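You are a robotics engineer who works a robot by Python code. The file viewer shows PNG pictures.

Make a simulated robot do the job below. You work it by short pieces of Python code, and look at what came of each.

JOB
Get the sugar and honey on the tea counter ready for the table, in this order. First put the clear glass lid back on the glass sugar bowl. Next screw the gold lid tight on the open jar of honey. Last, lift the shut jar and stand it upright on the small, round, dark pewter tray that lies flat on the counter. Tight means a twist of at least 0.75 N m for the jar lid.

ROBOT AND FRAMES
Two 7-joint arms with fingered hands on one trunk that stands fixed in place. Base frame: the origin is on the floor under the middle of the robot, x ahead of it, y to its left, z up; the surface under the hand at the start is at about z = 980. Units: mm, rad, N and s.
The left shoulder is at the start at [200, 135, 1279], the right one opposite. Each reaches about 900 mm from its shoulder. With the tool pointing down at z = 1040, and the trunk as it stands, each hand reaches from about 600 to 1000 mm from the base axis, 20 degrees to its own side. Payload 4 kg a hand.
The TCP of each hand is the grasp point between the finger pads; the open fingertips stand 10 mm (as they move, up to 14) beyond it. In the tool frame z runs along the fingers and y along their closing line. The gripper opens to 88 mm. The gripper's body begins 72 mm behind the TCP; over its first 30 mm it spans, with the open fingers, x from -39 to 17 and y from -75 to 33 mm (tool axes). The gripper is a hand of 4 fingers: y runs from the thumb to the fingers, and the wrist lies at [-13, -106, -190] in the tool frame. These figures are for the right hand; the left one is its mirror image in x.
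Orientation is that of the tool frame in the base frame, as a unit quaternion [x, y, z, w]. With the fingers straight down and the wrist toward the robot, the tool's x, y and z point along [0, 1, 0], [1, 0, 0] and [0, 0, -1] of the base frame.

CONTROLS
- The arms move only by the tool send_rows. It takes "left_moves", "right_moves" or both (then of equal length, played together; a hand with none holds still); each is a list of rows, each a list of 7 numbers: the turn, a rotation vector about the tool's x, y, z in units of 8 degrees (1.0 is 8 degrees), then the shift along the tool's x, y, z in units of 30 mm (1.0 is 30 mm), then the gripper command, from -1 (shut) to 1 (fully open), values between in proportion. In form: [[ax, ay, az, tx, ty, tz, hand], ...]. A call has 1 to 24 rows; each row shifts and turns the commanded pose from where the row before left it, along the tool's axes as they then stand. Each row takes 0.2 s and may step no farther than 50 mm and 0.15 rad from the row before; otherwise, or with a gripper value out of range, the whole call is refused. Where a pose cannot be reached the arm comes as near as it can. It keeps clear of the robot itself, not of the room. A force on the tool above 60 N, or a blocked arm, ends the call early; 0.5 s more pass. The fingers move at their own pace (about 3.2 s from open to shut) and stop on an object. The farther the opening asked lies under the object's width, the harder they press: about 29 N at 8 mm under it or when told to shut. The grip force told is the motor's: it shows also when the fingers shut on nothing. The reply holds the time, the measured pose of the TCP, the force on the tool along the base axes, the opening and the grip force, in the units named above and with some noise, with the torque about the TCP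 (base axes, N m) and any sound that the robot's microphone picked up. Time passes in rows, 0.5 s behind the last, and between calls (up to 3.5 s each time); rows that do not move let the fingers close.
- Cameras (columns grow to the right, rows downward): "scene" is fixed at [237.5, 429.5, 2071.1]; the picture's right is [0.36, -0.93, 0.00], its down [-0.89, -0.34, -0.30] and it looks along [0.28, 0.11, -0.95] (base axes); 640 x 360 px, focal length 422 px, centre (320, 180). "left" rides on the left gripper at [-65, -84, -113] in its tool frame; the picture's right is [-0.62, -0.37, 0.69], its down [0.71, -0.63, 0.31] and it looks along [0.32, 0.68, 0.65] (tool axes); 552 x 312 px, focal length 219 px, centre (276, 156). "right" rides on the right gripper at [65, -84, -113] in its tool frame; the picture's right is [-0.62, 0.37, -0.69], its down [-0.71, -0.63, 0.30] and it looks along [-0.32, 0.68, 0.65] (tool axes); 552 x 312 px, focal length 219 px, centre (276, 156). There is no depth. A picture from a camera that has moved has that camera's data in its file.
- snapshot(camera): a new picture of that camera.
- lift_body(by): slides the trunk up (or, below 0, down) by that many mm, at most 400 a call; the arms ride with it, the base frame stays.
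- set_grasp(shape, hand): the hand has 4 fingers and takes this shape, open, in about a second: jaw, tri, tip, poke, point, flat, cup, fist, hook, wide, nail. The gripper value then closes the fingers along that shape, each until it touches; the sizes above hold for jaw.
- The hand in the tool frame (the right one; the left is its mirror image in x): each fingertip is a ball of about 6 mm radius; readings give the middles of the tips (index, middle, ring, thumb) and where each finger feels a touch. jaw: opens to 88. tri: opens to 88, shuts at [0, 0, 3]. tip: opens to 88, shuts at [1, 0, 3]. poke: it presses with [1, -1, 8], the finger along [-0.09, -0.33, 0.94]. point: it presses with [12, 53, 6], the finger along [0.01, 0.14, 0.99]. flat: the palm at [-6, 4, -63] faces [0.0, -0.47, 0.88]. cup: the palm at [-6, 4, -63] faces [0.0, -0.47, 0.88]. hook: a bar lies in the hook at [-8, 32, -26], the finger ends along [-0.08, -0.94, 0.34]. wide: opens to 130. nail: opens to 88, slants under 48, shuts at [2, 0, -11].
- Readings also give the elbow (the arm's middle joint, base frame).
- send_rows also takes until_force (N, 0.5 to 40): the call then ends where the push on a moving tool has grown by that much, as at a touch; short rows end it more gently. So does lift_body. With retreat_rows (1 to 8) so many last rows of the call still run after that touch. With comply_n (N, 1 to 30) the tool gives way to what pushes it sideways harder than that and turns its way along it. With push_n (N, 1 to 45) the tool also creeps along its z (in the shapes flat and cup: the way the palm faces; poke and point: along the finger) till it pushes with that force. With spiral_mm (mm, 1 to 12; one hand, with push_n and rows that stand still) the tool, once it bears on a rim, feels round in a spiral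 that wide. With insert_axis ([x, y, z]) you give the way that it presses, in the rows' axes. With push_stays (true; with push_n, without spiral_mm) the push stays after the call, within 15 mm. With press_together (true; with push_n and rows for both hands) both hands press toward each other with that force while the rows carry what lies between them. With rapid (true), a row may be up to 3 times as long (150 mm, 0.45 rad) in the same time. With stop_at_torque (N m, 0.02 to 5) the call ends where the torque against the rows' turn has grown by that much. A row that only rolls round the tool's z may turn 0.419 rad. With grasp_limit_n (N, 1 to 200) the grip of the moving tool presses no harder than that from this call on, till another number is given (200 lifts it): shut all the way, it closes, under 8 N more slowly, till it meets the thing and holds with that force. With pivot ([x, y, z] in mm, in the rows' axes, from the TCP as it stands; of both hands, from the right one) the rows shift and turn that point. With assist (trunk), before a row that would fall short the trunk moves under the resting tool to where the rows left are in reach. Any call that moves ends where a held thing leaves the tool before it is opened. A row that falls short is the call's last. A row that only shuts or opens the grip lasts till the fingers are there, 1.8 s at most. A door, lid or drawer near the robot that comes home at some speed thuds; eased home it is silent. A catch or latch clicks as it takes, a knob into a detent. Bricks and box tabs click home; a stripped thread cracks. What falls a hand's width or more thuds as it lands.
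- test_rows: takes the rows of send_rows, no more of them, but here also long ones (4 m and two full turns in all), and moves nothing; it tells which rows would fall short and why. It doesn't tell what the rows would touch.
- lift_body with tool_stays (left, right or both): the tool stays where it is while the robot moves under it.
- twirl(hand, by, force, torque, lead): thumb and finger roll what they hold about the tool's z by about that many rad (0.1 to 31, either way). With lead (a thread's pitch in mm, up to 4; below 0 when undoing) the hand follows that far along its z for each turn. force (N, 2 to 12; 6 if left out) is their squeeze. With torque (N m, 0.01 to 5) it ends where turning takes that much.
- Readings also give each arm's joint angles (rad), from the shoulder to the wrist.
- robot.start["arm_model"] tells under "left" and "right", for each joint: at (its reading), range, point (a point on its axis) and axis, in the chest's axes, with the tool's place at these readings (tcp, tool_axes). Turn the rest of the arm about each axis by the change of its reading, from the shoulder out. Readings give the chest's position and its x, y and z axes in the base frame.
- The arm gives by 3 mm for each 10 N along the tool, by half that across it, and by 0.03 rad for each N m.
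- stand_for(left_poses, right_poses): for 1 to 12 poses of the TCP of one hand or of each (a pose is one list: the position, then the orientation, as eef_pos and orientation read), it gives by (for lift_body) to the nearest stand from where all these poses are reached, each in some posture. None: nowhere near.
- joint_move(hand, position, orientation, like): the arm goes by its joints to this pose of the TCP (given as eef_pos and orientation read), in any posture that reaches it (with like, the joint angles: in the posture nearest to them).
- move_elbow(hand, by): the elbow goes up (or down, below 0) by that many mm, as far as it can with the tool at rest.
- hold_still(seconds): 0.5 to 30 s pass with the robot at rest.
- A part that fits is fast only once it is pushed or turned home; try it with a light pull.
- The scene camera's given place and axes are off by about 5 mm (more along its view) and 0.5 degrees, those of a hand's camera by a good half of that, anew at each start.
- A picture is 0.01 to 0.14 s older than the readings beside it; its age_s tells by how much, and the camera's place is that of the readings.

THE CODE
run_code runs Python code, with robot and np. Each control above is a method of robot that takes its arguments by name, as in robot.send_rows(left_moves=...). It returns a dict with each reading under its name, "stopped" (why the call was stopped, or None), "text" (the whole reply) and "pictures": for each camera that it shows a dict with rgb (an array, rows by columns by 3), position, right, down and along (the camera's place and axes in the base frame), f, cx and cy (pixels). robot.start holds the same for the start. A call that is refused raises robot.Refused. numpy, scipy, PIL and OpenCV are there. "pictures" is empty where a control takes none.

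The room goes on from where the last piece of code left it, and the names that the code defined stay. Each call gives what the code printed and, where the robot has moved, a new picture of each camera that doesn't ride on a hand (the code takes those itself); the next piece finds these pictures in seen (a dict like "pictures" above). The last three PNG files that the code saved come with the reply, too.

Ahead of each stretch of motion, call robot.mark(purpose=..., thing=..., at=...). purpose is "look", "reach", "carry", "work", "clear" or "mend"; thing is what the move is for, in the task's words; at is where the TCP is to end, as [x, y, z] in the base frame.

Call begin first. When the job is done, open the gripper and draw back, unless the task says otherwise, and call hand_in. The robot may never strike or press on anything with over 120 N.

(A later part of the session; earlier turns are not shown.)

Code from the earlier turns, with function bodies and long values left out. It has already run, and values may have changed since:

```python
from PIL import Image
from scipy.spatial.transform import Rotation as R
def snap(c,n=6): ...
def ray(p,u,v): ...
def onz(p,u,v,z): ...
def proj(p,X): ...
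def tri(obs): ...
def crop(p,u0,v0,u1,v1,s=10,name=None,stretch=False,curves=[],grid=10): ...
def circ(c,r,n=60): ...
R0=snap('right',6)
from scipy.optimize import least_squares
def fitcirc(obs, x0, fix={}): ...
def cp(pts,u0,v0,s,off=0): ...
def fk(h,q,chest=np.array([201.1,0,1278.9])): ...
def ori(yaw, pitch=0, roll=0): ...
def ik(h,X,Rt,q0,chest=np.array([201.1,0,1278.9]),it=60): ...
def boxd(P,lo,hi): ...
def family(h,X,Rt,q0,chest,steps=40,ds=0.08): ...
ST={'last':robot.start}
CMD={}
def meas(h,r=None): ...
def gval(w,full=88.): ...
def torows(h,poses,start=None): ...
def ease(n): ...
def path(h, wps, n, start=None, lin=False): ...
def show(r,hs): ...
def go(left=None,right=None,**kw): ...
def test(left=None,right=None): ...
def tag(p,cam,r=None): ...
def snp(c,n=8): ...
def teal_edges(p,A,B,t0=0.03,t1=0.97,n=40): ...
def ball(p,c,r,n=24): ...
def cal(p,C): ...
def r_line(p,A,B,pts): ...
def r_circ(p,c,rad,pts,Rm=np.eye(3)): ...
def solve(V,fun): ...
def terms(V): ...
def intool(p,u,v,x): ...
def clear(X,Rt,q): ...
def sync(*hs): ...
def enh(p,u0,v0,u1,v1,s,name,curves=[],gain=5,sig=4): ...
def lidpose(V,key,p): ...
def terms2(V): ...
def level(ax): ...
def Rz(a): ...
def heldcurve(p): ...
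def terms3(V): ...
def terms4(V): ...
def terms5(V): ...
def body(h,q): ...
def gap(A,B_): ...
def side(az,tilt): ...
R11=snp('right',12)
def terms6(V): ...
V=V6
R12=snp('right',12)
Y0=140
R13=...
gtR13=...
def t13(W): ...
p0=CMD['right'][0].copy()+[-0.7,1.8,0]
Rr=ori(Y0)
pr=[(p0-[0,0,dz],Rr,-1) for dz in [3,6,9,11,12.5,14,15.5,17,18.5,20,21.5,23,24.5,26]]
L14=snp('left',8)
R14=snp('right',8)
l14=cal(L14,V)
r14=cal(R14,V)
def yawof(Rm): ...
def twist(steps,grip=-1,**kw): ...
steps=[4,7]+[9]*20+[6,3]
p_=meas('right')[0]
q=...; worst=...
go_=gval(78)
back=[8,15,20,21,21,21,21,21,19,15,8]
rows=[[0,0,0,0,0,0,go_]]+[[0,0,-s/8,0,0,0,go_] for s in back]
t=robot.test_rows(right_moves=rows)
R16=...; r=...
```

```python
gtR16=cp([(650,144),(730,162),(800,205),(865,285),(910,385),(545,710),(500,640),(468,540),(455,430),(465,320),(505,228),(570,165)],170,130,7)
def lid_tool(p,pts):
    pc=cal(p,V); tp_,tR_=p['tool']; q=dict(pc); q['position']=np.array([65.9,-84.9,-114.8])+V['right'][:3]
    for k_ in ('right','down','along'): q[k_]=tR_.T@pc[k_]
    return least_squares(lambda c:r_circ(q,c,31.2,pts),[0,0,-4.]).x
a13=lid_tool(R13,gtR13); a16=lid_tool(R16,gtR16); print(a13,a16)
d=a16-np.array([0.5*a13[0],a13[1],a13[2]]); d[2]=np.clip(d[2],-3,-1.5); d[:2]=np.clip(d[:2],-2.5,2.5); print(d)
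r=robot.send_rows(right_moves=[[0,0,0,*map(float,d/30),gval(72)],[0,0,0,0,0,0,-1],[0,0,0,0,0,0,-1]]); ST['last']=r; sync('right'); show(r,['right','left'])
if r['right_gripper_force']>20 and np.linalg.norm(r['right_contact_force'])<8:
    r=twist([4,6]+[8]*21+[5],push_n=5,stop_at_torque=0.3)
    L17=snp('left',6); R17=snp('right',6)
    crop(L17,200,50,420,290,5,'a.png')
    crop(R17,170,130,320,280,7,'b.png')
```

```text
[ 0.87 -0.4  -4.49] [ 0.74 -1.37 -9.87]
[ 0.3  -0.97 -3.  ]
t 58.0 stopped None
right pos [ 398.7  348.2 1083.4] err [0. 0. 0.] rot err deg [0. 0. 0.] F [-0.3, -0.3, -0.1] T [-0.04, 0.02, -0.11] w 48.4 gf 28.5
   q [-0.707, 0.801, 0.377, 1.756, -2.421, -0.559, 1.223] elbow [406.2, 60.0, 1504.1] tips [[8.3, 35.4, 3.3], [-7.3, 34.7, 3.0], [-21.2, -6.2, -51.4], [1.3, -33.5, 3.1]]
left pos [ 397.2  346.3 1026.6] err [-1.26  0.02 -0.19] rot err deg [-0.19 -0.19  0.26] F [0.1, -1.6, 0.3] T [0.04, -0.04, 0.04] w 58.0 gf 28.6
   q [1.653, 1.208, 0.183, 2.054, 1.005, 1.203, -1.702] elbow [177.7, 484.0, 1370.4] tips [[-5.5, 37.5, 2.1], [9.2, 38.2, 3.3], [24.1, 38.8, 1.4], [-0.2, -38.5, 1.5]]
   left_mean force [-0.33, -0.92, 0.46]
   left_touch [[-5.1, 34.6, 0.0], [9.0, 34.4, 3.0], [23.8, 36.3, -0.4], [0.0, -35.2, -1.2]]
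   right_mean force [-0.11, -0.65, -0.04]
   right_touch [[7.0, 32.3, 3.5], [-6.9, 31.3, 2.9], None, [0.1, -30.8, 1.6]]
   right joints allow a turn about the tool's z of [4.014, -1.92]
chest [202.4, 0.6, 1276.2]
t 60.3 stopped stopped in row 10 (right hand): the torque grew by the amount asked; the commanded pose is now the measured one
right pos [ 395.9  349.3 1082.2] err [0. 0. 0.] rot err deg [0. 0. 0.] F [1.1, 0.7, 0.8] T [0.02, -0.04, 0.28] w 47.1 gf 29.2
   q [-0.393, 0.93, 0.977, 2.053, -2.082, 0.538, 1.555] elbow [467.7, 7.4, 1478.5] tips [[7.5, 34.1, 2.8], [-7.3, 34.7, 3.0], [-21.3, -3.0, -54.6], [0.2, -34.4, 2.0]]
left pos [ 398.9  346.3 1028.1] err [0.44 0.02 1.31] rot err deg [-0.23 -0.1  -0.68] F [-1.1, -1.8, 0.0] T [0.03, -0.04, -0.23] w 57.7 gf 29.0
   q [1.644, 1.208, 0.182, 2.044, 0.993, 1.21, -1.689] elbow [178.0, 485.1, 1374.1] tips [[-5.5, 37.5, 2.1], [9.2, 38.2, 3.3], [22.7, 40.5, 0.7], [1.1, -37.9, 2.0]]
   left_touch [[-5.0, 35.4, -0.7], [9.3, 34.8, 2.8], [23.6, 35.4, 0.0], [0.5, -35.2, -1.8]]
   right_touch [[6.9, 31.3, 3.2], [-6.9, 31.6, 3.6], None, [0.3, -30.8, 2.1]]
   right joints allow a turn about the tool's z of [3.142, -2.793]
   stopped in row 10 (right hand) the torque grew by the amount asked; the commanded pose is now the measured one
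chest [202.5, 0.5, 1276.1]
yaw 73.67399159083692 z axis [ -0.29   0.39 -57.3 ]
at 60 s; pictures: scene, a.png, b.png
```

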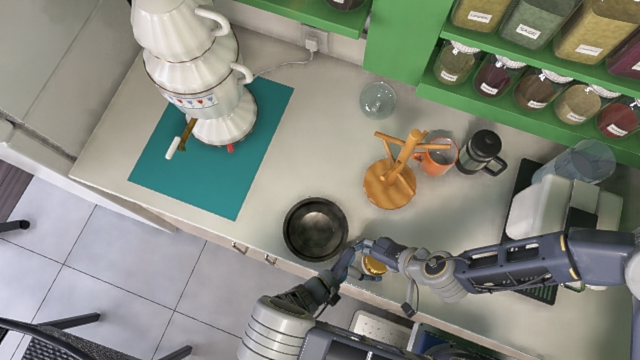

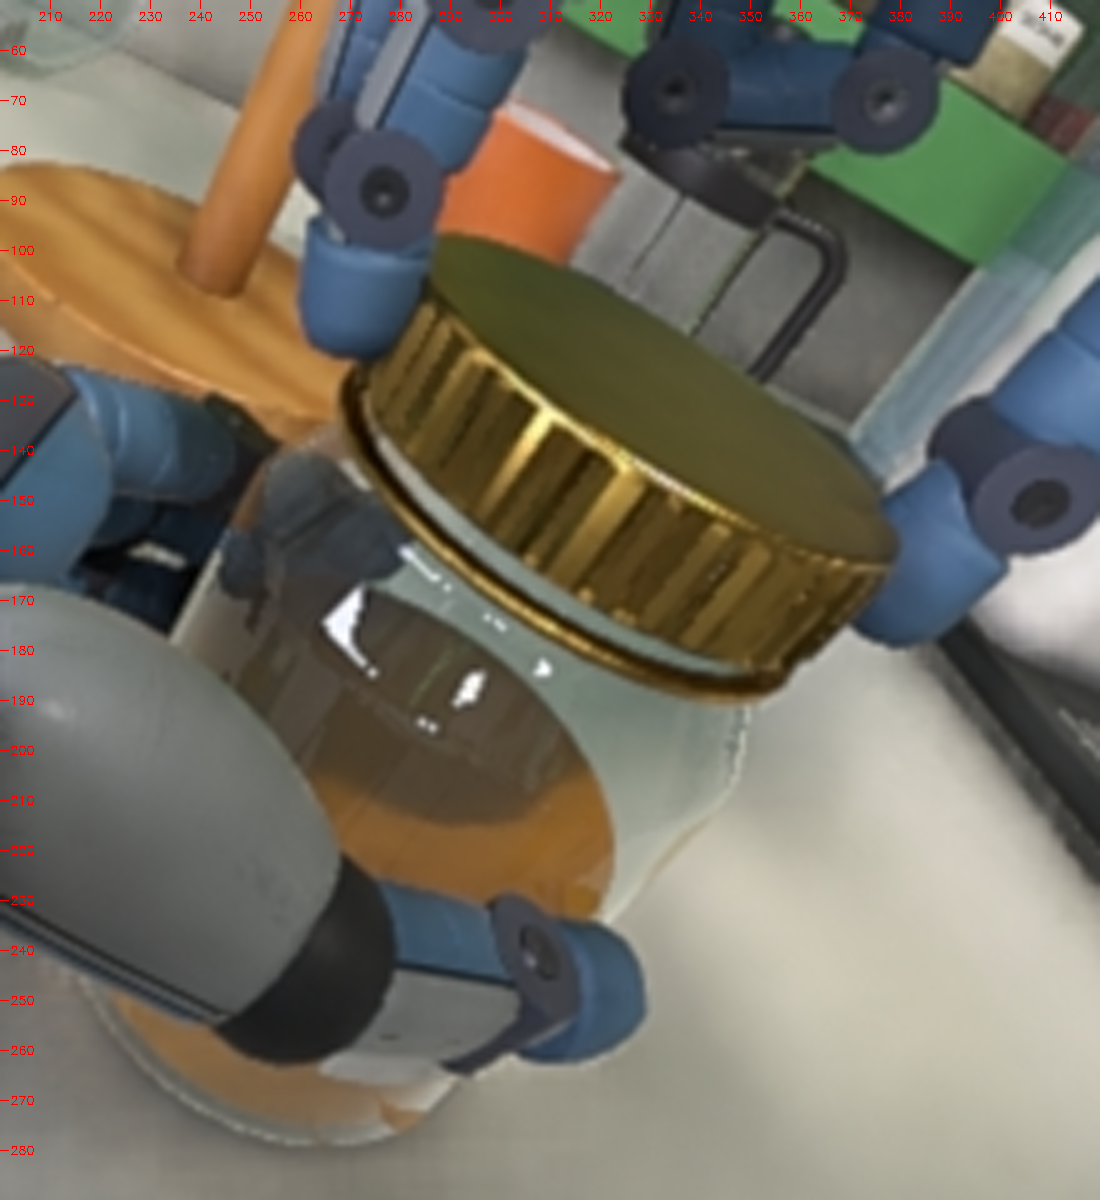

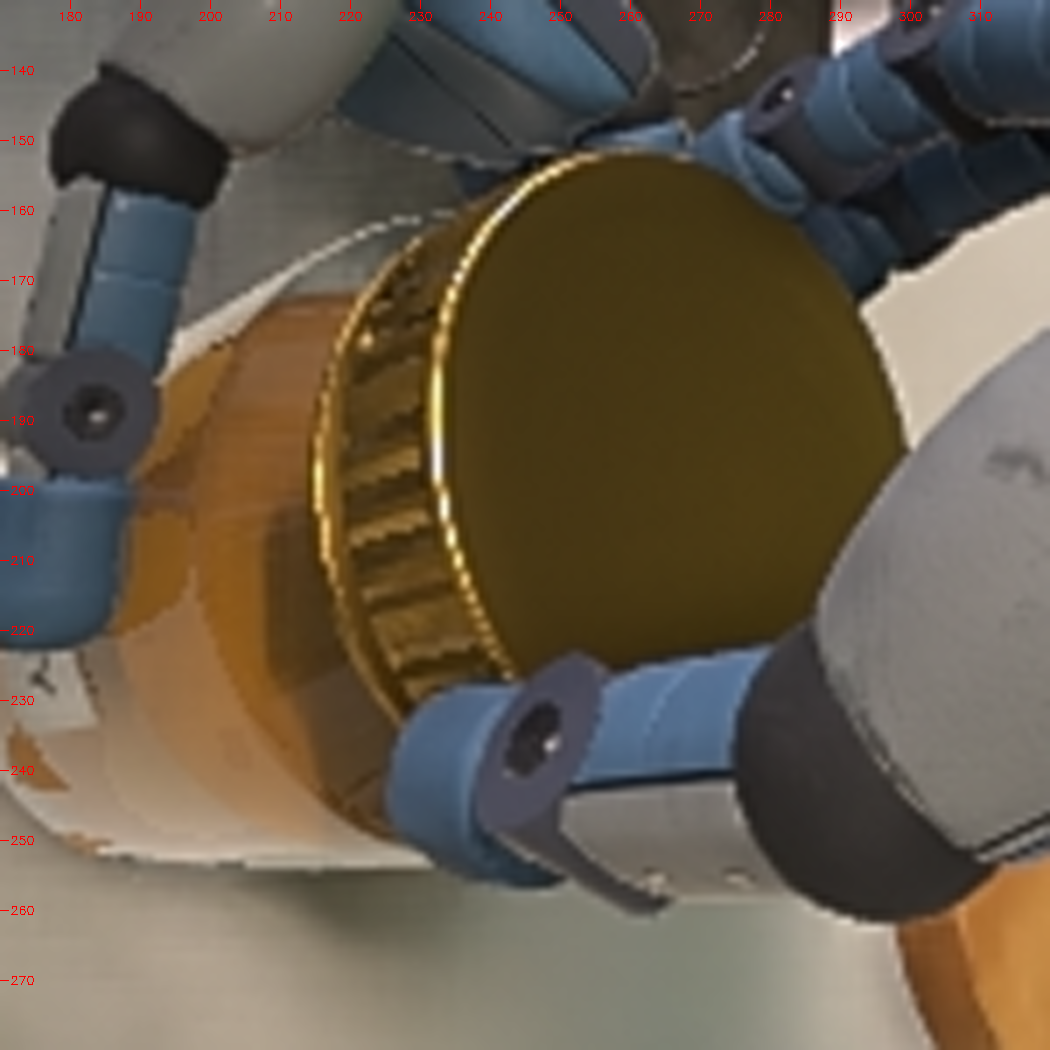

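```python
r=twist([1.5]*24,stop_at_torque=0.72)
print(r['text'])
L18=snp('left',6); R18=snp('right',6)
a=crop(L17,200,50,420,290,4); b=crop(L18,200,50,420,290,4); Image.fromarray(np.hstack([a,b])).save('a.png')
a=crop(R17,150,130,320,280,5); b=crop(R18,150,130,320,280,5); Image.fromarray(np.hstack([a,b])).save('b.png')
```

```text
t 68.0 stopped None
right pos [ 394.3  353.6 1084.3] err [0. 0. 0.] rot err deg [0. 0. 0.] F [-7.0, 9.8, 5.2] T [0.14, -0.13, 0.36] w 40.3 gf 29.1
   q [-0.557, 0.946, 0.993, 2.025, -1.922, 1.007, 2.056] elbow [440.9, 51.2, 1471.1] tips [[6.3, 26.5, 2.0], [-7.1, 33.7, 2.6], [-21.3, -3.0, -54.6], [4.1, -26.9, 3.5]]
left pos [ 400.8  340.7 1028.1] err [ 2.34 -5.58  1.31] rot err deg [-0.55  0.06 -1.06] F [5.6, -11.7, 3.5] T [0.1, 0.12, -0.38] w 54.3 gf 29.4
   q [1.639, 1.206, 0.185, 2.058, 0.995, 1.199, -1.695] elbow [185.1, 481.9, 1373.4] tips [[-5.0, 38.2, 2.3], [8.7, 39.0, 3.5], [23.4, 38.7, 1.2], [-1.8, -37.2, 1.7]]
   left_touch [[-4.6, 37.1, -1.3], [9.0, 34.4, 2.4], [22.5, 36.5, -0.8], [-2.1, -33.5, -2.0]]
   right_touch [[4.2, 25.2, 3.7], [-7.1, 30.7, 2.5], None, [1.4, -23.9, 2.8]]
   right joints allow a turn about the tool's z of [2.443, -1.047]
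chest [202.2, 0.5, 1276.3]
yaw 37.89183231800505 z axis [ -0.06   0.92 -57.29]
t: 68.0
left_eef_pos: [400.8, 340.7, 1028.1]
left_orientation: [0.449, 0.631, -0.369, 0.514]
left_contact_force: [5.6, -11.7, 3.5]
left_ft_torque: [0.1, 0.12, -0.38]
left_gripper_width: 54.3
left_gripper_force: 29.4
left_shape: jaw
left_fingertips: [[-5.0, 38.2, 2.3], [8.7, 39.0, 3.5], [23.4, 38.7, 1.2], [-1.8, -37.2, 1.7]]
left_touch: [[-4.6, 37.1, -1.3], [9.0, 34.4, 2.4], [22.5, 36.5, -0.8], [-2.1, -33.5, -2.0]]
left_joint angles: [1.639, 1.206, 0.185, 2.058, 0.995, 1.199, -1.695]
left_elbow: [185.1, 481.9, 1373.4]
right_eef_pos: [394.3, 353.6, 1084.3]
right_orientation: [0.439, 0.898, 0.007, -0.004]
right_contact_force: [-7.0, 9.8, 5.2]
right_ft_torque: [0.14, -0.13, 0.36]
right_gripper_width: 40.3
right_gripper_force: 29.1
right_shape: tri
right_fingertips: [[6.3, 26.5, 2.0], [-7.1, 33.7, 2.6], [-21.3, -3.0, -54.6], [4.1, -26.9, 3.5]]
right_touch: [[4.2, 25.2, 3.7], [-7.1, 30.7, 2.5], -, [1.4, -23.9, 2.8]]
right_joint angles: [-0.557, 0.946, 0.993, 2.025, -1.922, 1.007, 2.056]
right_elbow: [440.9, 51.2, 1471.1]
right joints allow a turn about the tool's z of: [2.443, -1.047]
trunk travel left (down, up): [-733.0, 37.0]
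chest position: [202.2, 0.5, 1276.3]
chest axes: [[1.0, 0.0, -0.0009], [0.0, 1.0, -0.0007], [0.0009, 0.0007, 1.0]]
at 68 s; pictures: scene, a.png, b.png
```

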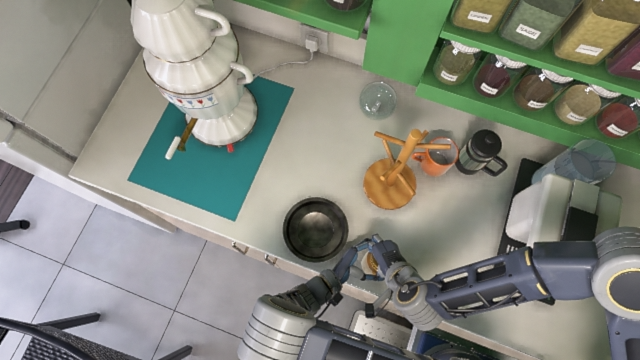

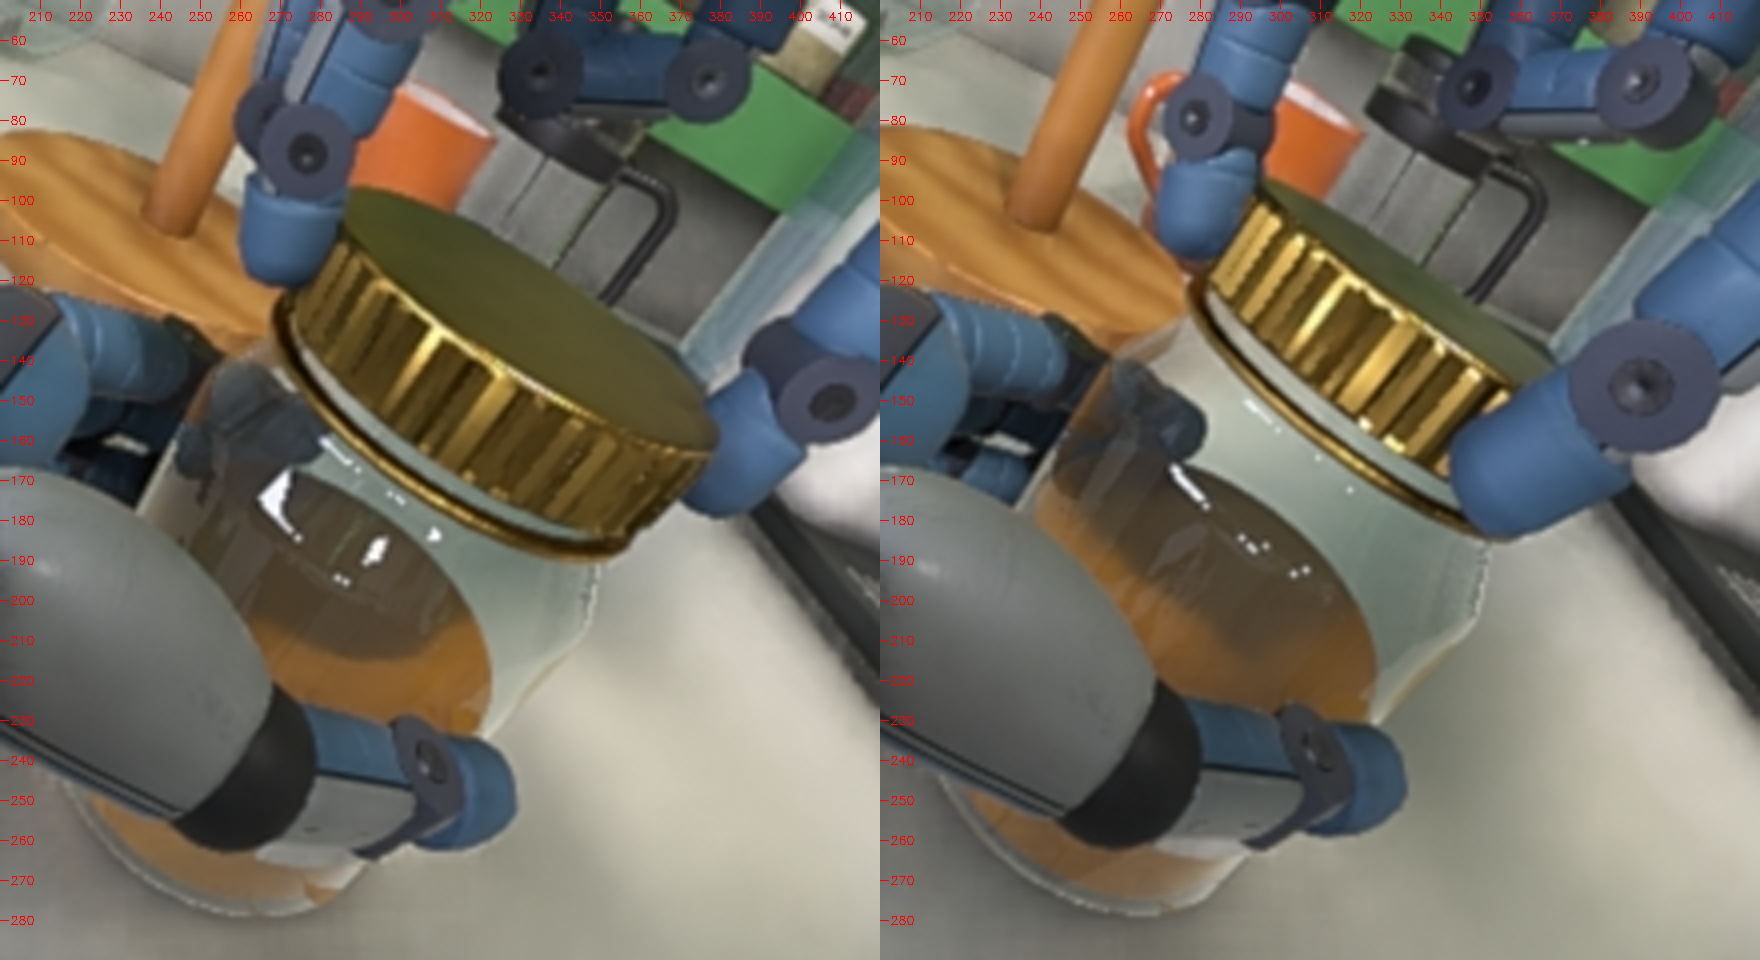

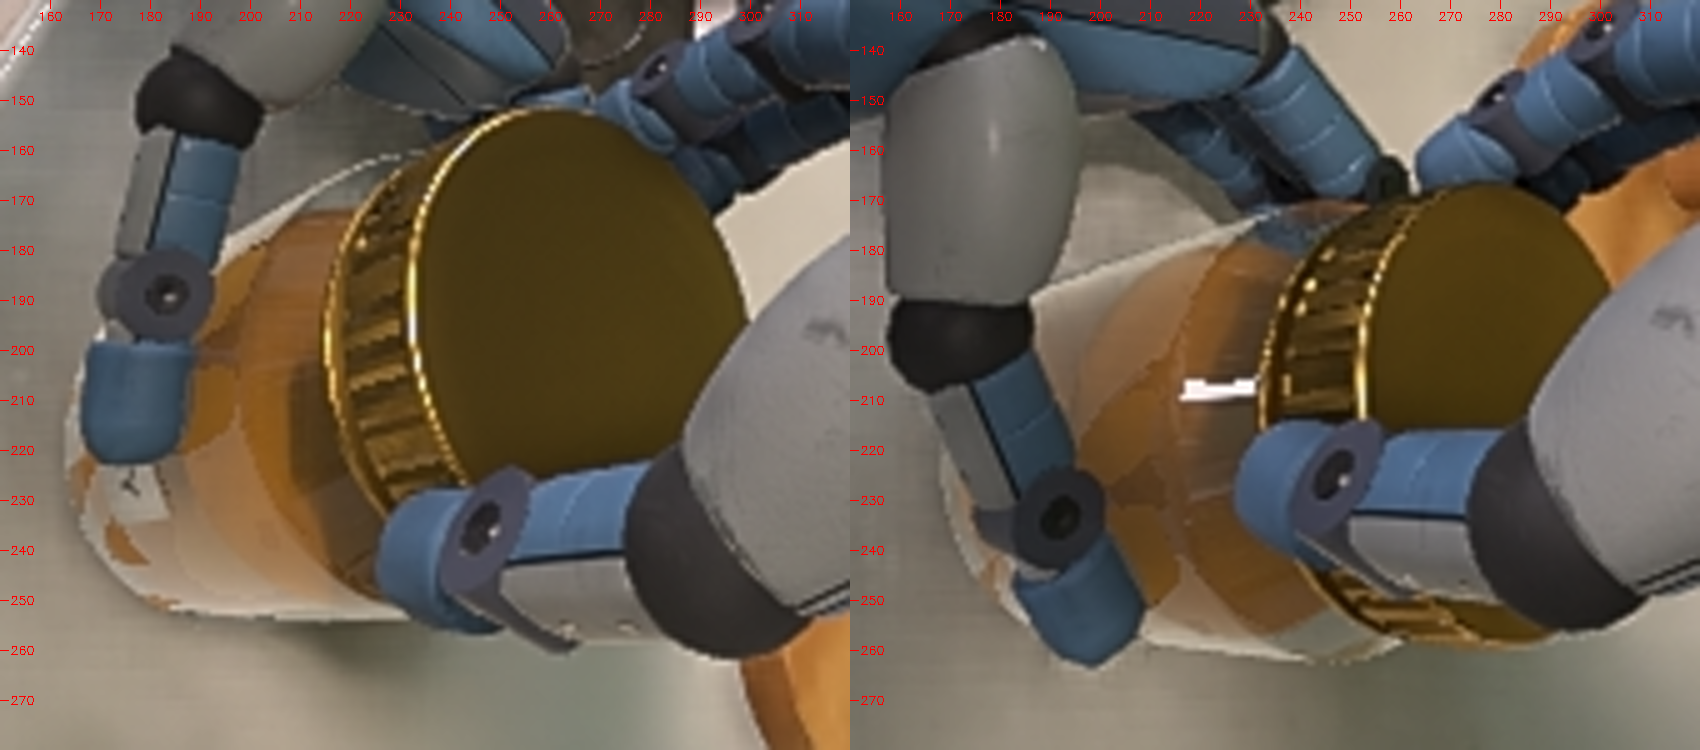

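```python
r=robot.hold_still(seconds=0.5); ST['last']=r; show(r,['right','left'])
L19=snp('left',6); R19=snp('right',6); S19=snp('scene',6)
crop(L19,200,50,420,290,5,'a.png')
crop(R19,150,130,320,280,7,'b.png')
```

```text
t 68.5 stopped None
right pos [ 394.4  353.4 1084.1] err [ 0.1 -0.2 -0.2] rot err deg [-0.15 -0.05 -0.1 ] F [-6.5, 10.0, 5.3] T [0.11, -0.03, 0.25] w 39.9 gf 28.9
   q [-0.557, 0.946, 0.991, 2.023, -1.918, 1.009, 2.058] elbow [440.9, 51.2, 1471.1] tips [[7.2, 25.6, 2.9], [-5.6, 33.3, 2.7], [-21.3, -3.0, -54.6], [4.1, -26.9, 3.5]]
left pos [ 400.7  340.6 1028.1] err [ 2.24 -5.68  1.31] rot err deg [-0.36  0.01 -0.89] F [5.7, -11.2, 3.8] T [0.1, 0.16, -0.26] w 54.3 gf 28.5
   q [1.641, 1.206, 0.185, 2.059, 0.997, 1.199, -1.696] elbow [181.2, 482.6, 1372.2] tips [[-5.0, 38.2, 2.3], [8.7, 39.0, 3.5], [23.4, 38.7, 1.2], [-1.8, -37.2, 1.7]]
   left_mean force [5.65, -10.94, 3.72]
   left_touch [[-5.3, 35.9, -1.9], [9.2, 35.8, 2.8], [22.7, 35.5, -0.7], [-2.6, -34.1, -2.3]]
   right_mean force [-6.0, 9.11, 5.34]
   right_touch [[4.9, 23.3, 2.7], [-6.0, 30.9, 2.1], None, [1.5, -24.0, 2.6]]
chest [202.2, 0.4, 1276.3]
at 68 s; pictures: scene, a.png, b.png
```

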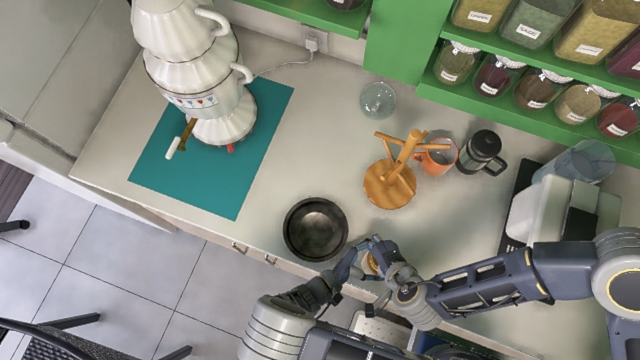

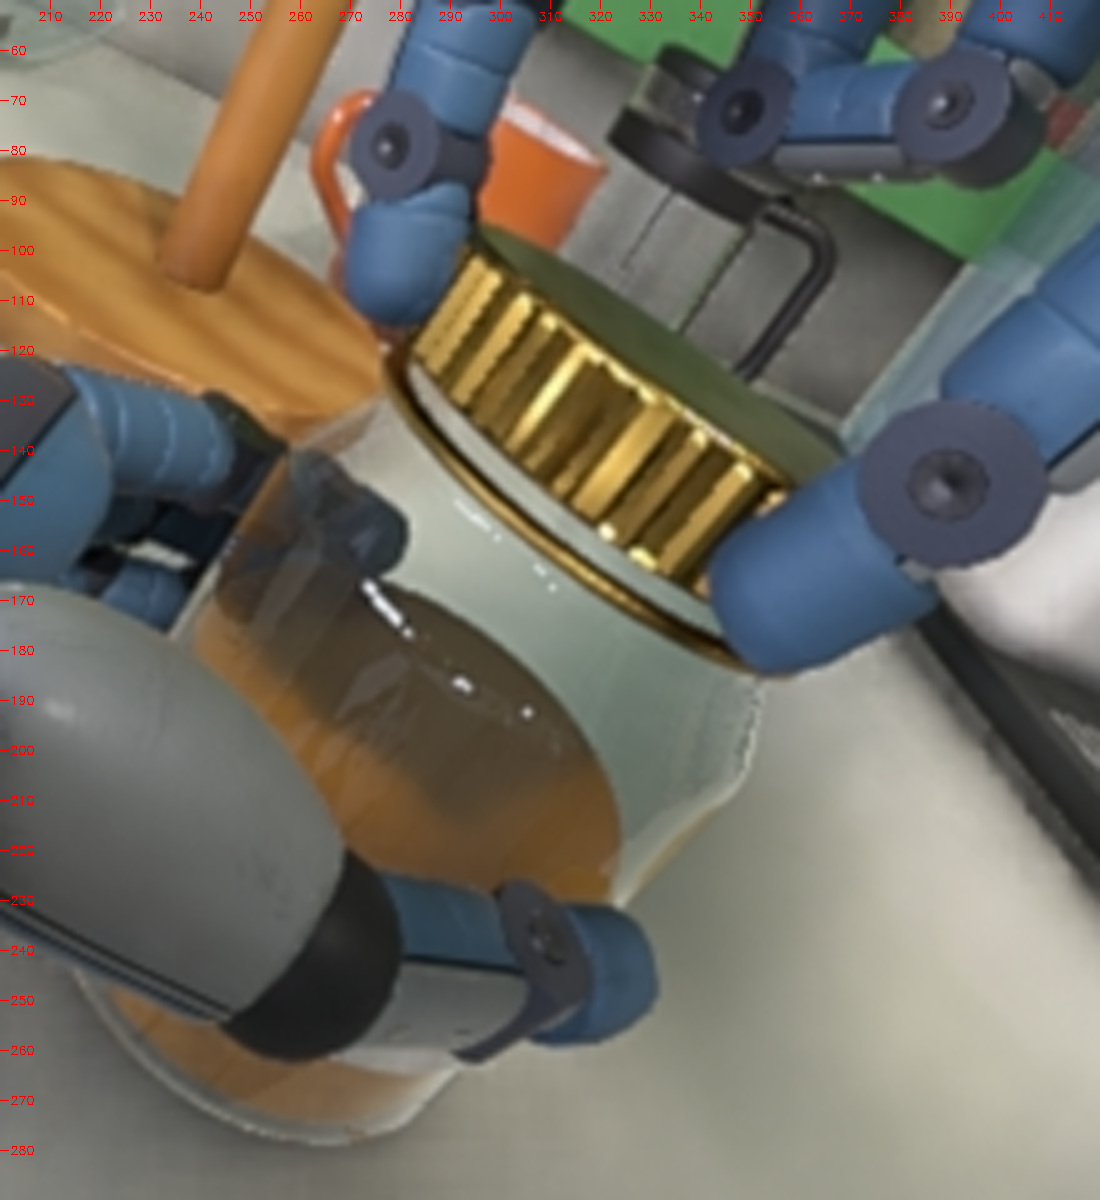

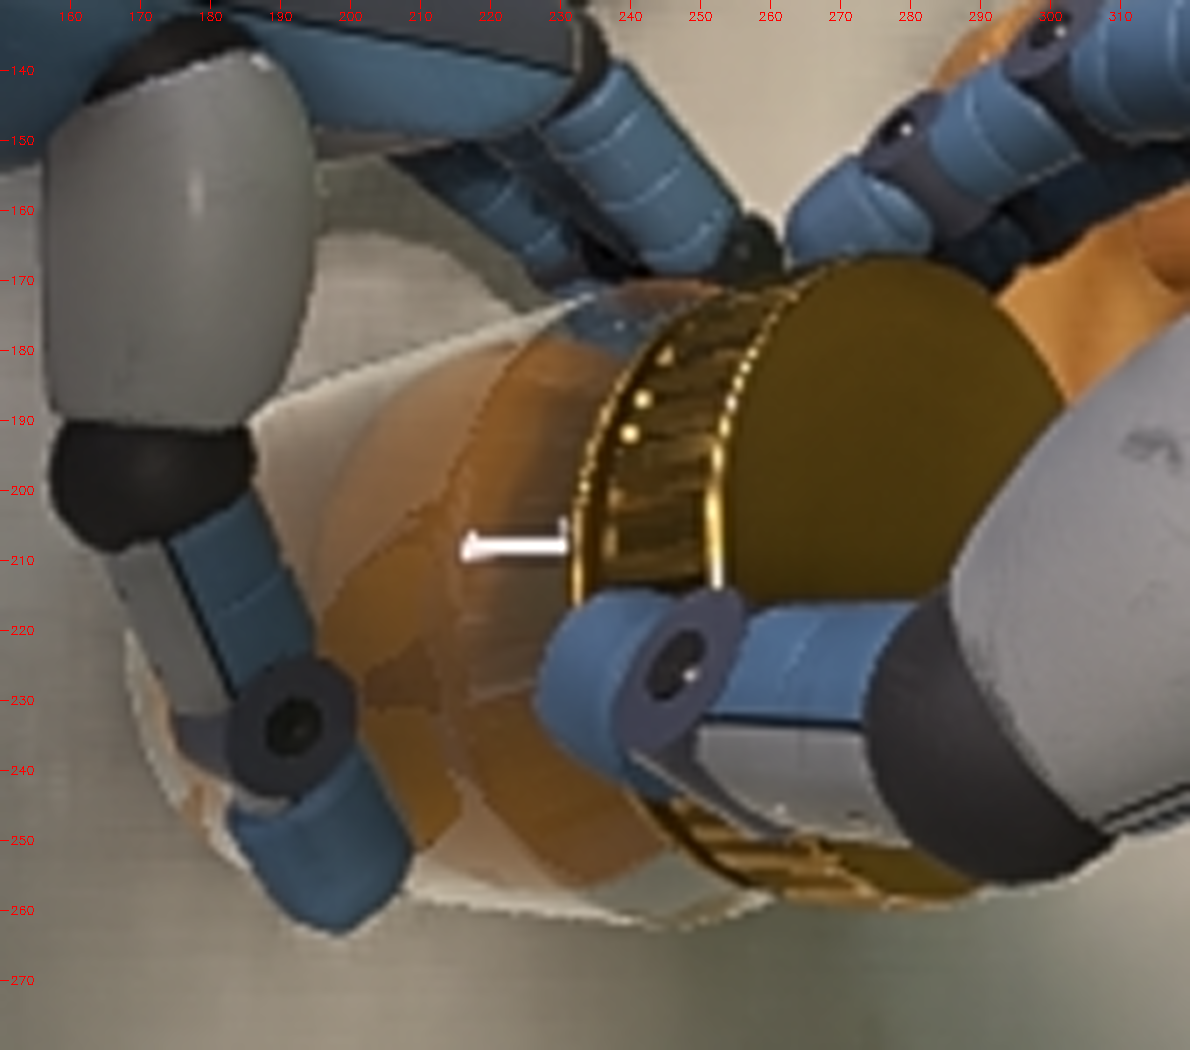

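```python
robot.mark(purpose='mend',thing='gold lid',at=[397,348,1082])
r=robot.send_rows(right_moves=[[0,0,0,0,0,0,1]]); ST['last']=r; sync('right'); CMD['right'][2]=1; show(r,['right','left'])
L20=snp('left',6); R20=snp('right',6)
crop(L20,230,70,420,290,6,'a.png')
crop(R20,150,130,320,280,7,'b.png')
```

```text
t 71.0 stopped None
right pos [ 393.5  354.1 1086.1] err [0. 0. 0.] rot err deg [0. 0. 0.] F [0.6, -0.2, -0.4] T [0.02, 0.01, -0.04] w 86.5 gf 0.1
   q [-0.56, 0.948, 0.993, 2.019, -1.918, 1.005, 2.054] elbow [440.7, 52.9, 1469.0] tips [[6.5, 46.3, 3.0], [-8.0, 50.3, 3.0], [-21.0, -4.7, -47.2], [0.6, -50.9, 0.5]]
left pos [ 397.7  345.9 1028.7] err [-0.76 -0.38  1.91] rot err deg [-0.45  0.23 -0.35] F [-1.1, -0.7, 0.2] T [-0.08, 0.12, 0.03] w 53.6 gf 28.8
   q [1.648, 1.206, 0.182, 2.051, 0.998, 1.206, -1.689] elbow [180.4, 482.6, 1376.4] tips [[-5.0, 38.2, 2.3], [8.7, 39.0, 3.5], [23.1, 39.9, 0.1], [1.1, -37.0, 2.9]]
   left_mean force [0.23, -3.08, 1.38]
   left_touch [[-5.3, 35.7, -0.6], [8.7, 36.2, 2.0], [22.7, 36.8, 0.4], [1.9, -33.7, -1.7]]
   right_mean force [-1.53, 1.7, -0.3]
   right joints allow a turn about the tool's z of [2.443, -1.047]
chest [202.3, 0.7, 1276.2]
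at 71 s; pictures: scene, a.png, b.png
```

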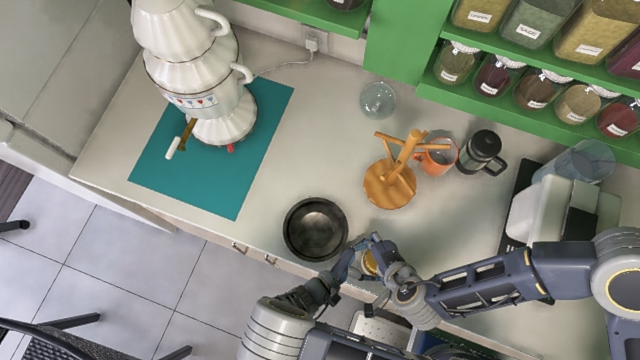

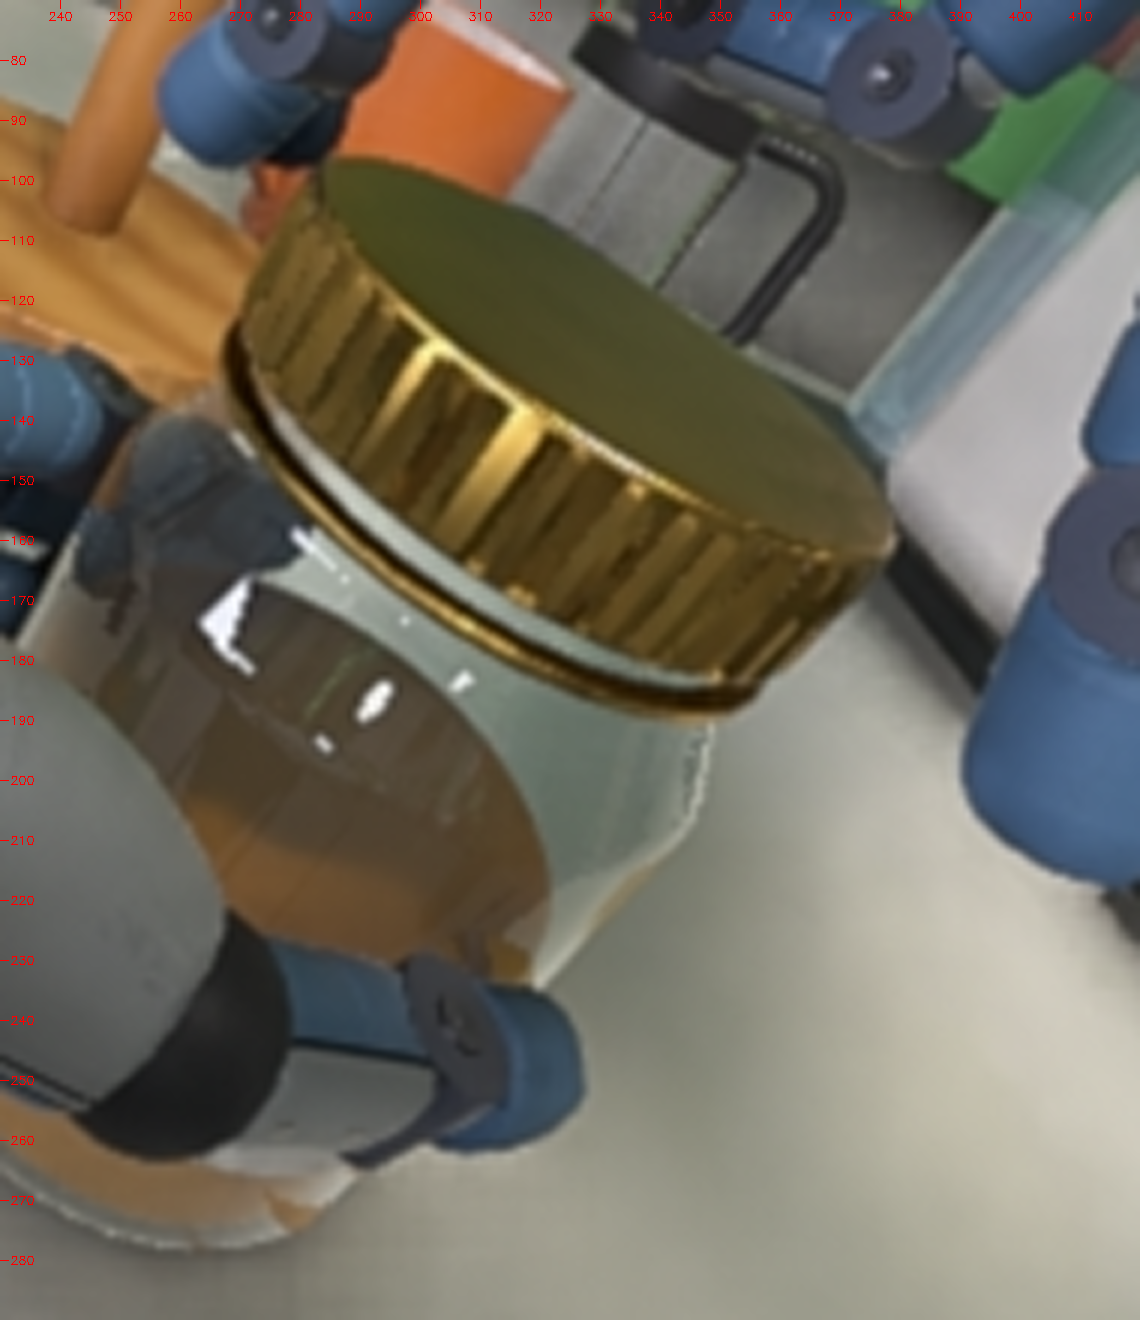

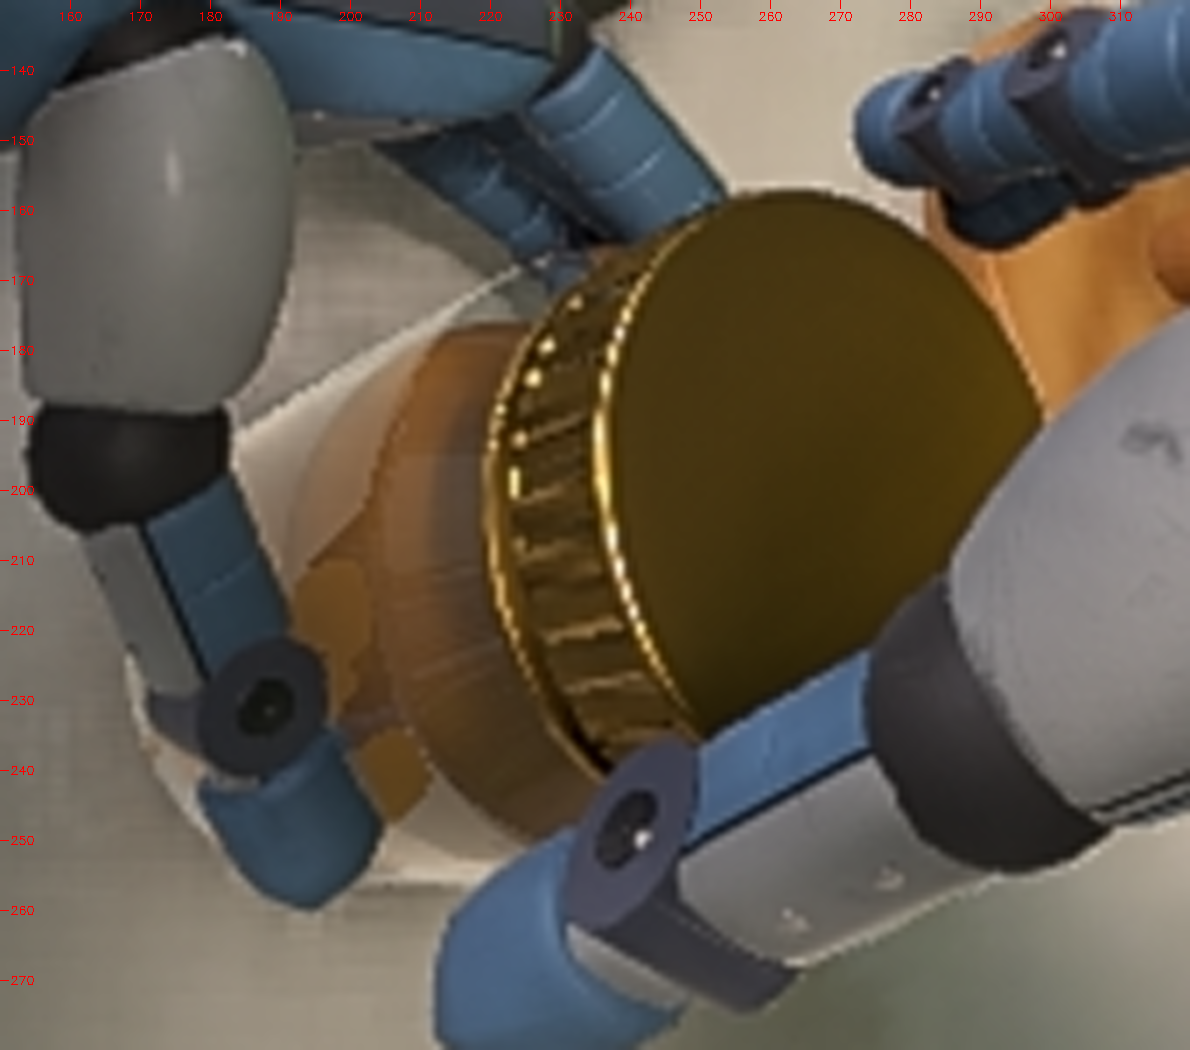

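```python
gtR20=cp([(800,188),(880,207),(950,258),(1005,330),(1040,405),(690,722),(645,640),(612,530),(602,430),(615,330),(655,250),(720,200)],150,130,7)
gtL20=cp([(340,158),(420,168),(520,205),(620,260),(720,330),(810,410),(875,480),(893,530),(850,555),(780,540),(680,497),(560,428),(440,342),(360,255),(322,190)],230,70,6)
rgL20=cp([(232,365),(255,430),(320,515),(400,585),(500,645),(600,688),(690,705),(745,693)],230,70,6)
print(lid_tool(R20,gtR20))
l20=cal(L20,V); r20=cal(R20,V)
def t20(W):
    a=dict(l20);b=dict(r20); a['position']=a['position']+W['dl']; b['position']=b['position']+W['dr']
    Rl=R.from_rotvec([*np.radians(W['lid'][3:5]),0]).as_matrix(); c=W['lid'][:3]
    return [W['dl']/1.,W['dr']/1.,[(W['s'][1]-31.2)/.3],r_circ(a,c,W['s'][1],gtL20,Rl)/.8,r_circ(b,c,W['s'][1],gtR20,Rl)/.6,r_circ(a,c-Rl[:,2]*W['s'][0],30.55,rgL20,Rl)/.8]
W,SD=solve(dict(dl=[0,0,0],dr=[0,0,0],lid=[397,348,1086,0,0],s=[16,31.2]),t20)
for kk in W: print(kk,W[kk],SD[kk])
tp,tR=meas('right'); print(tp+tR@lid_tool(R20,gtR20), tR[:,2]*57.3)
```

```text
[-4.09  1.76 -1.84]
dl [ 0.06  1.18 -0.28] [0.83 1.41 0.89]
dr [-0.06 -1.18  0.28] [0.83 1.41 0.89]
lid [ 395.69  351.72 1088.09   -0.64   -0.71] [1.16 1.41 0.98 0.38 0.37]
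s [18.44 31.01] [0.45 0.29]
[ 397.41  351.93 1087.9 ] [ -0.16   0.97 -57.29]
at 71 s; pictures: none, as the robot has not moved
```

```python
sync('left','right'); CMD['left'][2]=-1
Rr=ori(130); Tg=np.array([396.6,352.2,1083.3])-Rr[:,0]*2.0
robot.mark(purpose='mend',thing='gold lid',at=[float(x) for x in Tg])
pr=path('right',[(Tg,Rr,gval(74))],15)
pL,RL=meas('left'); pl=path('left',[(pL-[0,0,2.5],RL,-1)],15)
r=go(left=pl,right=pr)
L21=snp('left',6); R21=snp('right',6)
def autolid(p,c0):
    # find the lid's top edge near a guess (tool frame) and draw it
    pc=cal(p,V); tp_,tR_=p['tool']; q=dict(pc); q['position']=np.array([65.9,-84.9,-114.8])+V['right'][:3]
    for k_ in ('right','down','along'): q[k_]=tR_.T@pc[k_]
    return q
crop(autolid(R21,0),170,130,320,280,7,'b.png',curves=[circ([2,0,-4],31.2)])
crop(L21,230,70,420,290,5,'a.png')
```

```text
t 74.5 stopped None
left pos [ 398.   346.4 1026.5] err [0.3 0.5 0.3] rot err deg [ 0.19 -0.73 -0.01] F [1.6, -0.1, 3.8] T [-0.02, -0.14, -0.04] w 57.1 gf 28.9
   q [1.649, 1.213, 0.183, 2.044, 0.997, 1.21, -1.696] elbow [174.6, 486.4, 1370.7] tips [[-5.0, 38.2, 2.3], [8.7, 39.0, 3.5], [23.1, 39.9, 0.1], [-0.3, -36.8, 1.9]]
right pos [ 401.   348.3 1078.8] err [ 2.87 -5.19 -4.5 ] rot err deg [-0.76  0.09 -1.1 ] F [-0.2, 0.5, -0.3] T [0.0, -0.02, 0.01] w 71.8 gf 0.0
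   q [-0.836, 0.784, 0.197, 1.749, -2.255, -0.628, 1.121] elbow [383.9, 79.7, 1507.2] tips [[6.5, 43.1, 2.3], [-7.5, 43.5, 3.2], [-21.0, -4.7, -47.2], [0.4, -43.9, 2.9]]
   left_touch [[-4.7, 36.3, -0.7], [8.3, 35.3, 1.7], [22.8, 35.9, -0.1], [-0.8, -34.7, -2.7]]
   left joints allow a turn about the tool's z of [2.618, -2.793]
   right joints allow a turn about the tool's z of [4.014, -1.745]
chest [202.4, 0.6, 1276.2]
at 75 s; pictures: scene, b.png, a.png
```

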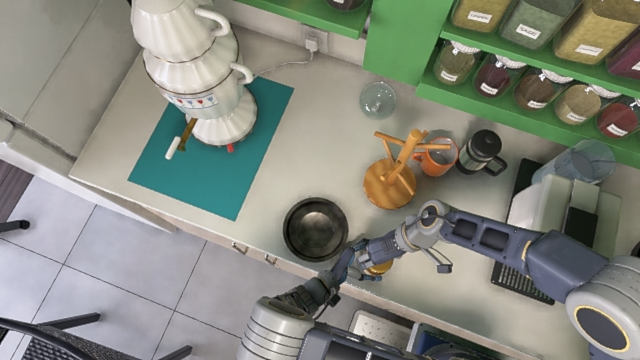

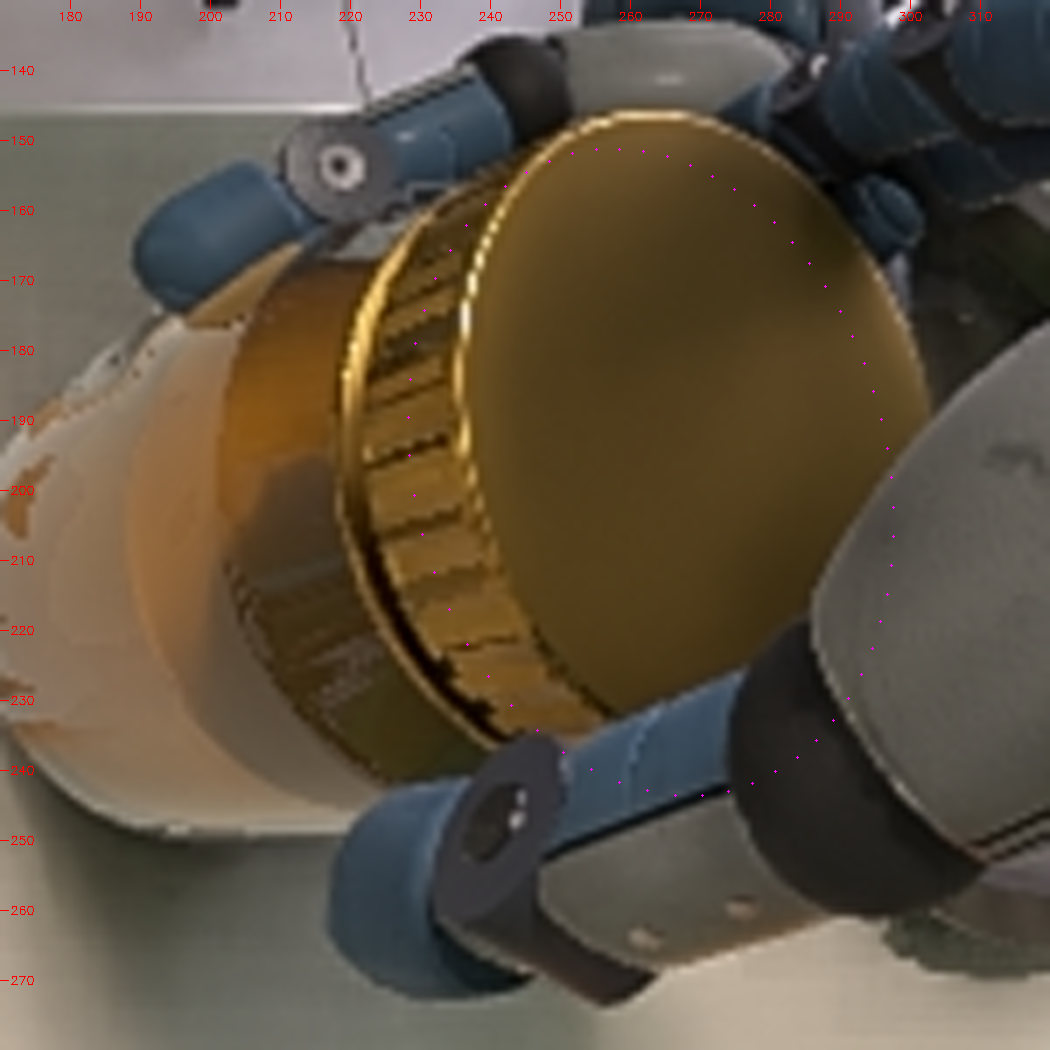

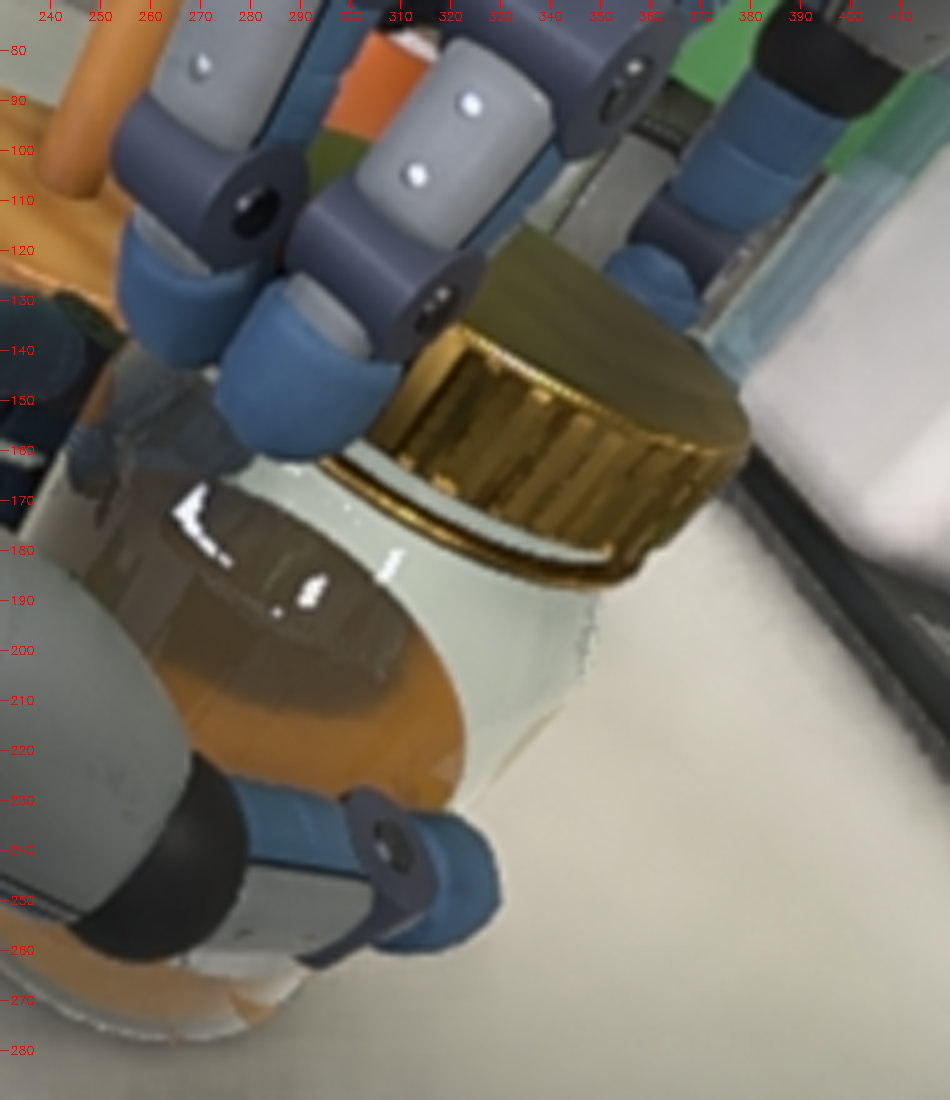

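```python
gtR21=cp([(655,113),(740,130),(815,180),(875,255),(915,340),(930,400),(555,685),(505,610),(470,510),(458,400),(468,295),(508,198),(575,133)],170,130,7)
a21=lid_tool(R21,gtR21); tp,tR=meas('right'); cw=tp+tR@a21; print(a21,cw)
sync('right'); Rr=ori(129)
Tg=np.array([cw[0],cw[1],1083.3])-Rr[:,0]*2.0; print(Tg)
r=go(right=[((tp+Tg)/2,Rr,gval(73)),(Tg,Rr,gval(72)),(Tg,Rr,-1),(Tg,Rr,-1)])
print(r['left_contact_force'],r['left_ft_torque'])
R22=snp('right',6)
crop(autolid(R22,0),170,130,320,280,7,'b.png',curves=[circ([2,0,-4],31.2)])
```

```text
[  3.38  -0.82 -13.14] [ 398.9   345.71 1091.98]
[ 400.46  346.97 1083.3 ]
t 76.7 stopped None
right pos [ 399.7  347.4 1083.8] err [-0.76  0.43  0.5 ] rot err deg [0.22 0.08 0.01] F [0.8, 1.9, 1.1] T [0.02, 0.02, -0.01] w 49.5 gf 28.7
   q [-0.824, 0.771, 0.209, 1.761, -2.243, -0.623, 1.101] elbow [383.8, 73.6, 1509.2] tips [[6.8, 37.6, 2.6], [-8.2, 37.3, 3.2], [-21.0, -5.4, -51.5], [0.4, -32.4, 2.8]]
   left_mean force [-0.32, -1.75, 4.61]
   left_touch [[-4.7, 35.9, -0.9], [9.4, 35.7, 1.6], [22.9, 36.3, 0.6], [-0.7, -35.2, -1.8]]
   right_mean force [0.02, 1.78, 0.37]
   right_touch [[7.1, 33.8, 3.3], [-6.5, 34.4, 3.2], None, [-0.5, -29.6, 1.3]]
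   right joints allow a turn about the tool's z of [0.524, -1.92]
chest [202.3, 0.6, 1276.3]
[0.1, -2.1, 5.2] [0.01, -0.18, 0.02]
at 77 s; pictures: scene, b.png
```

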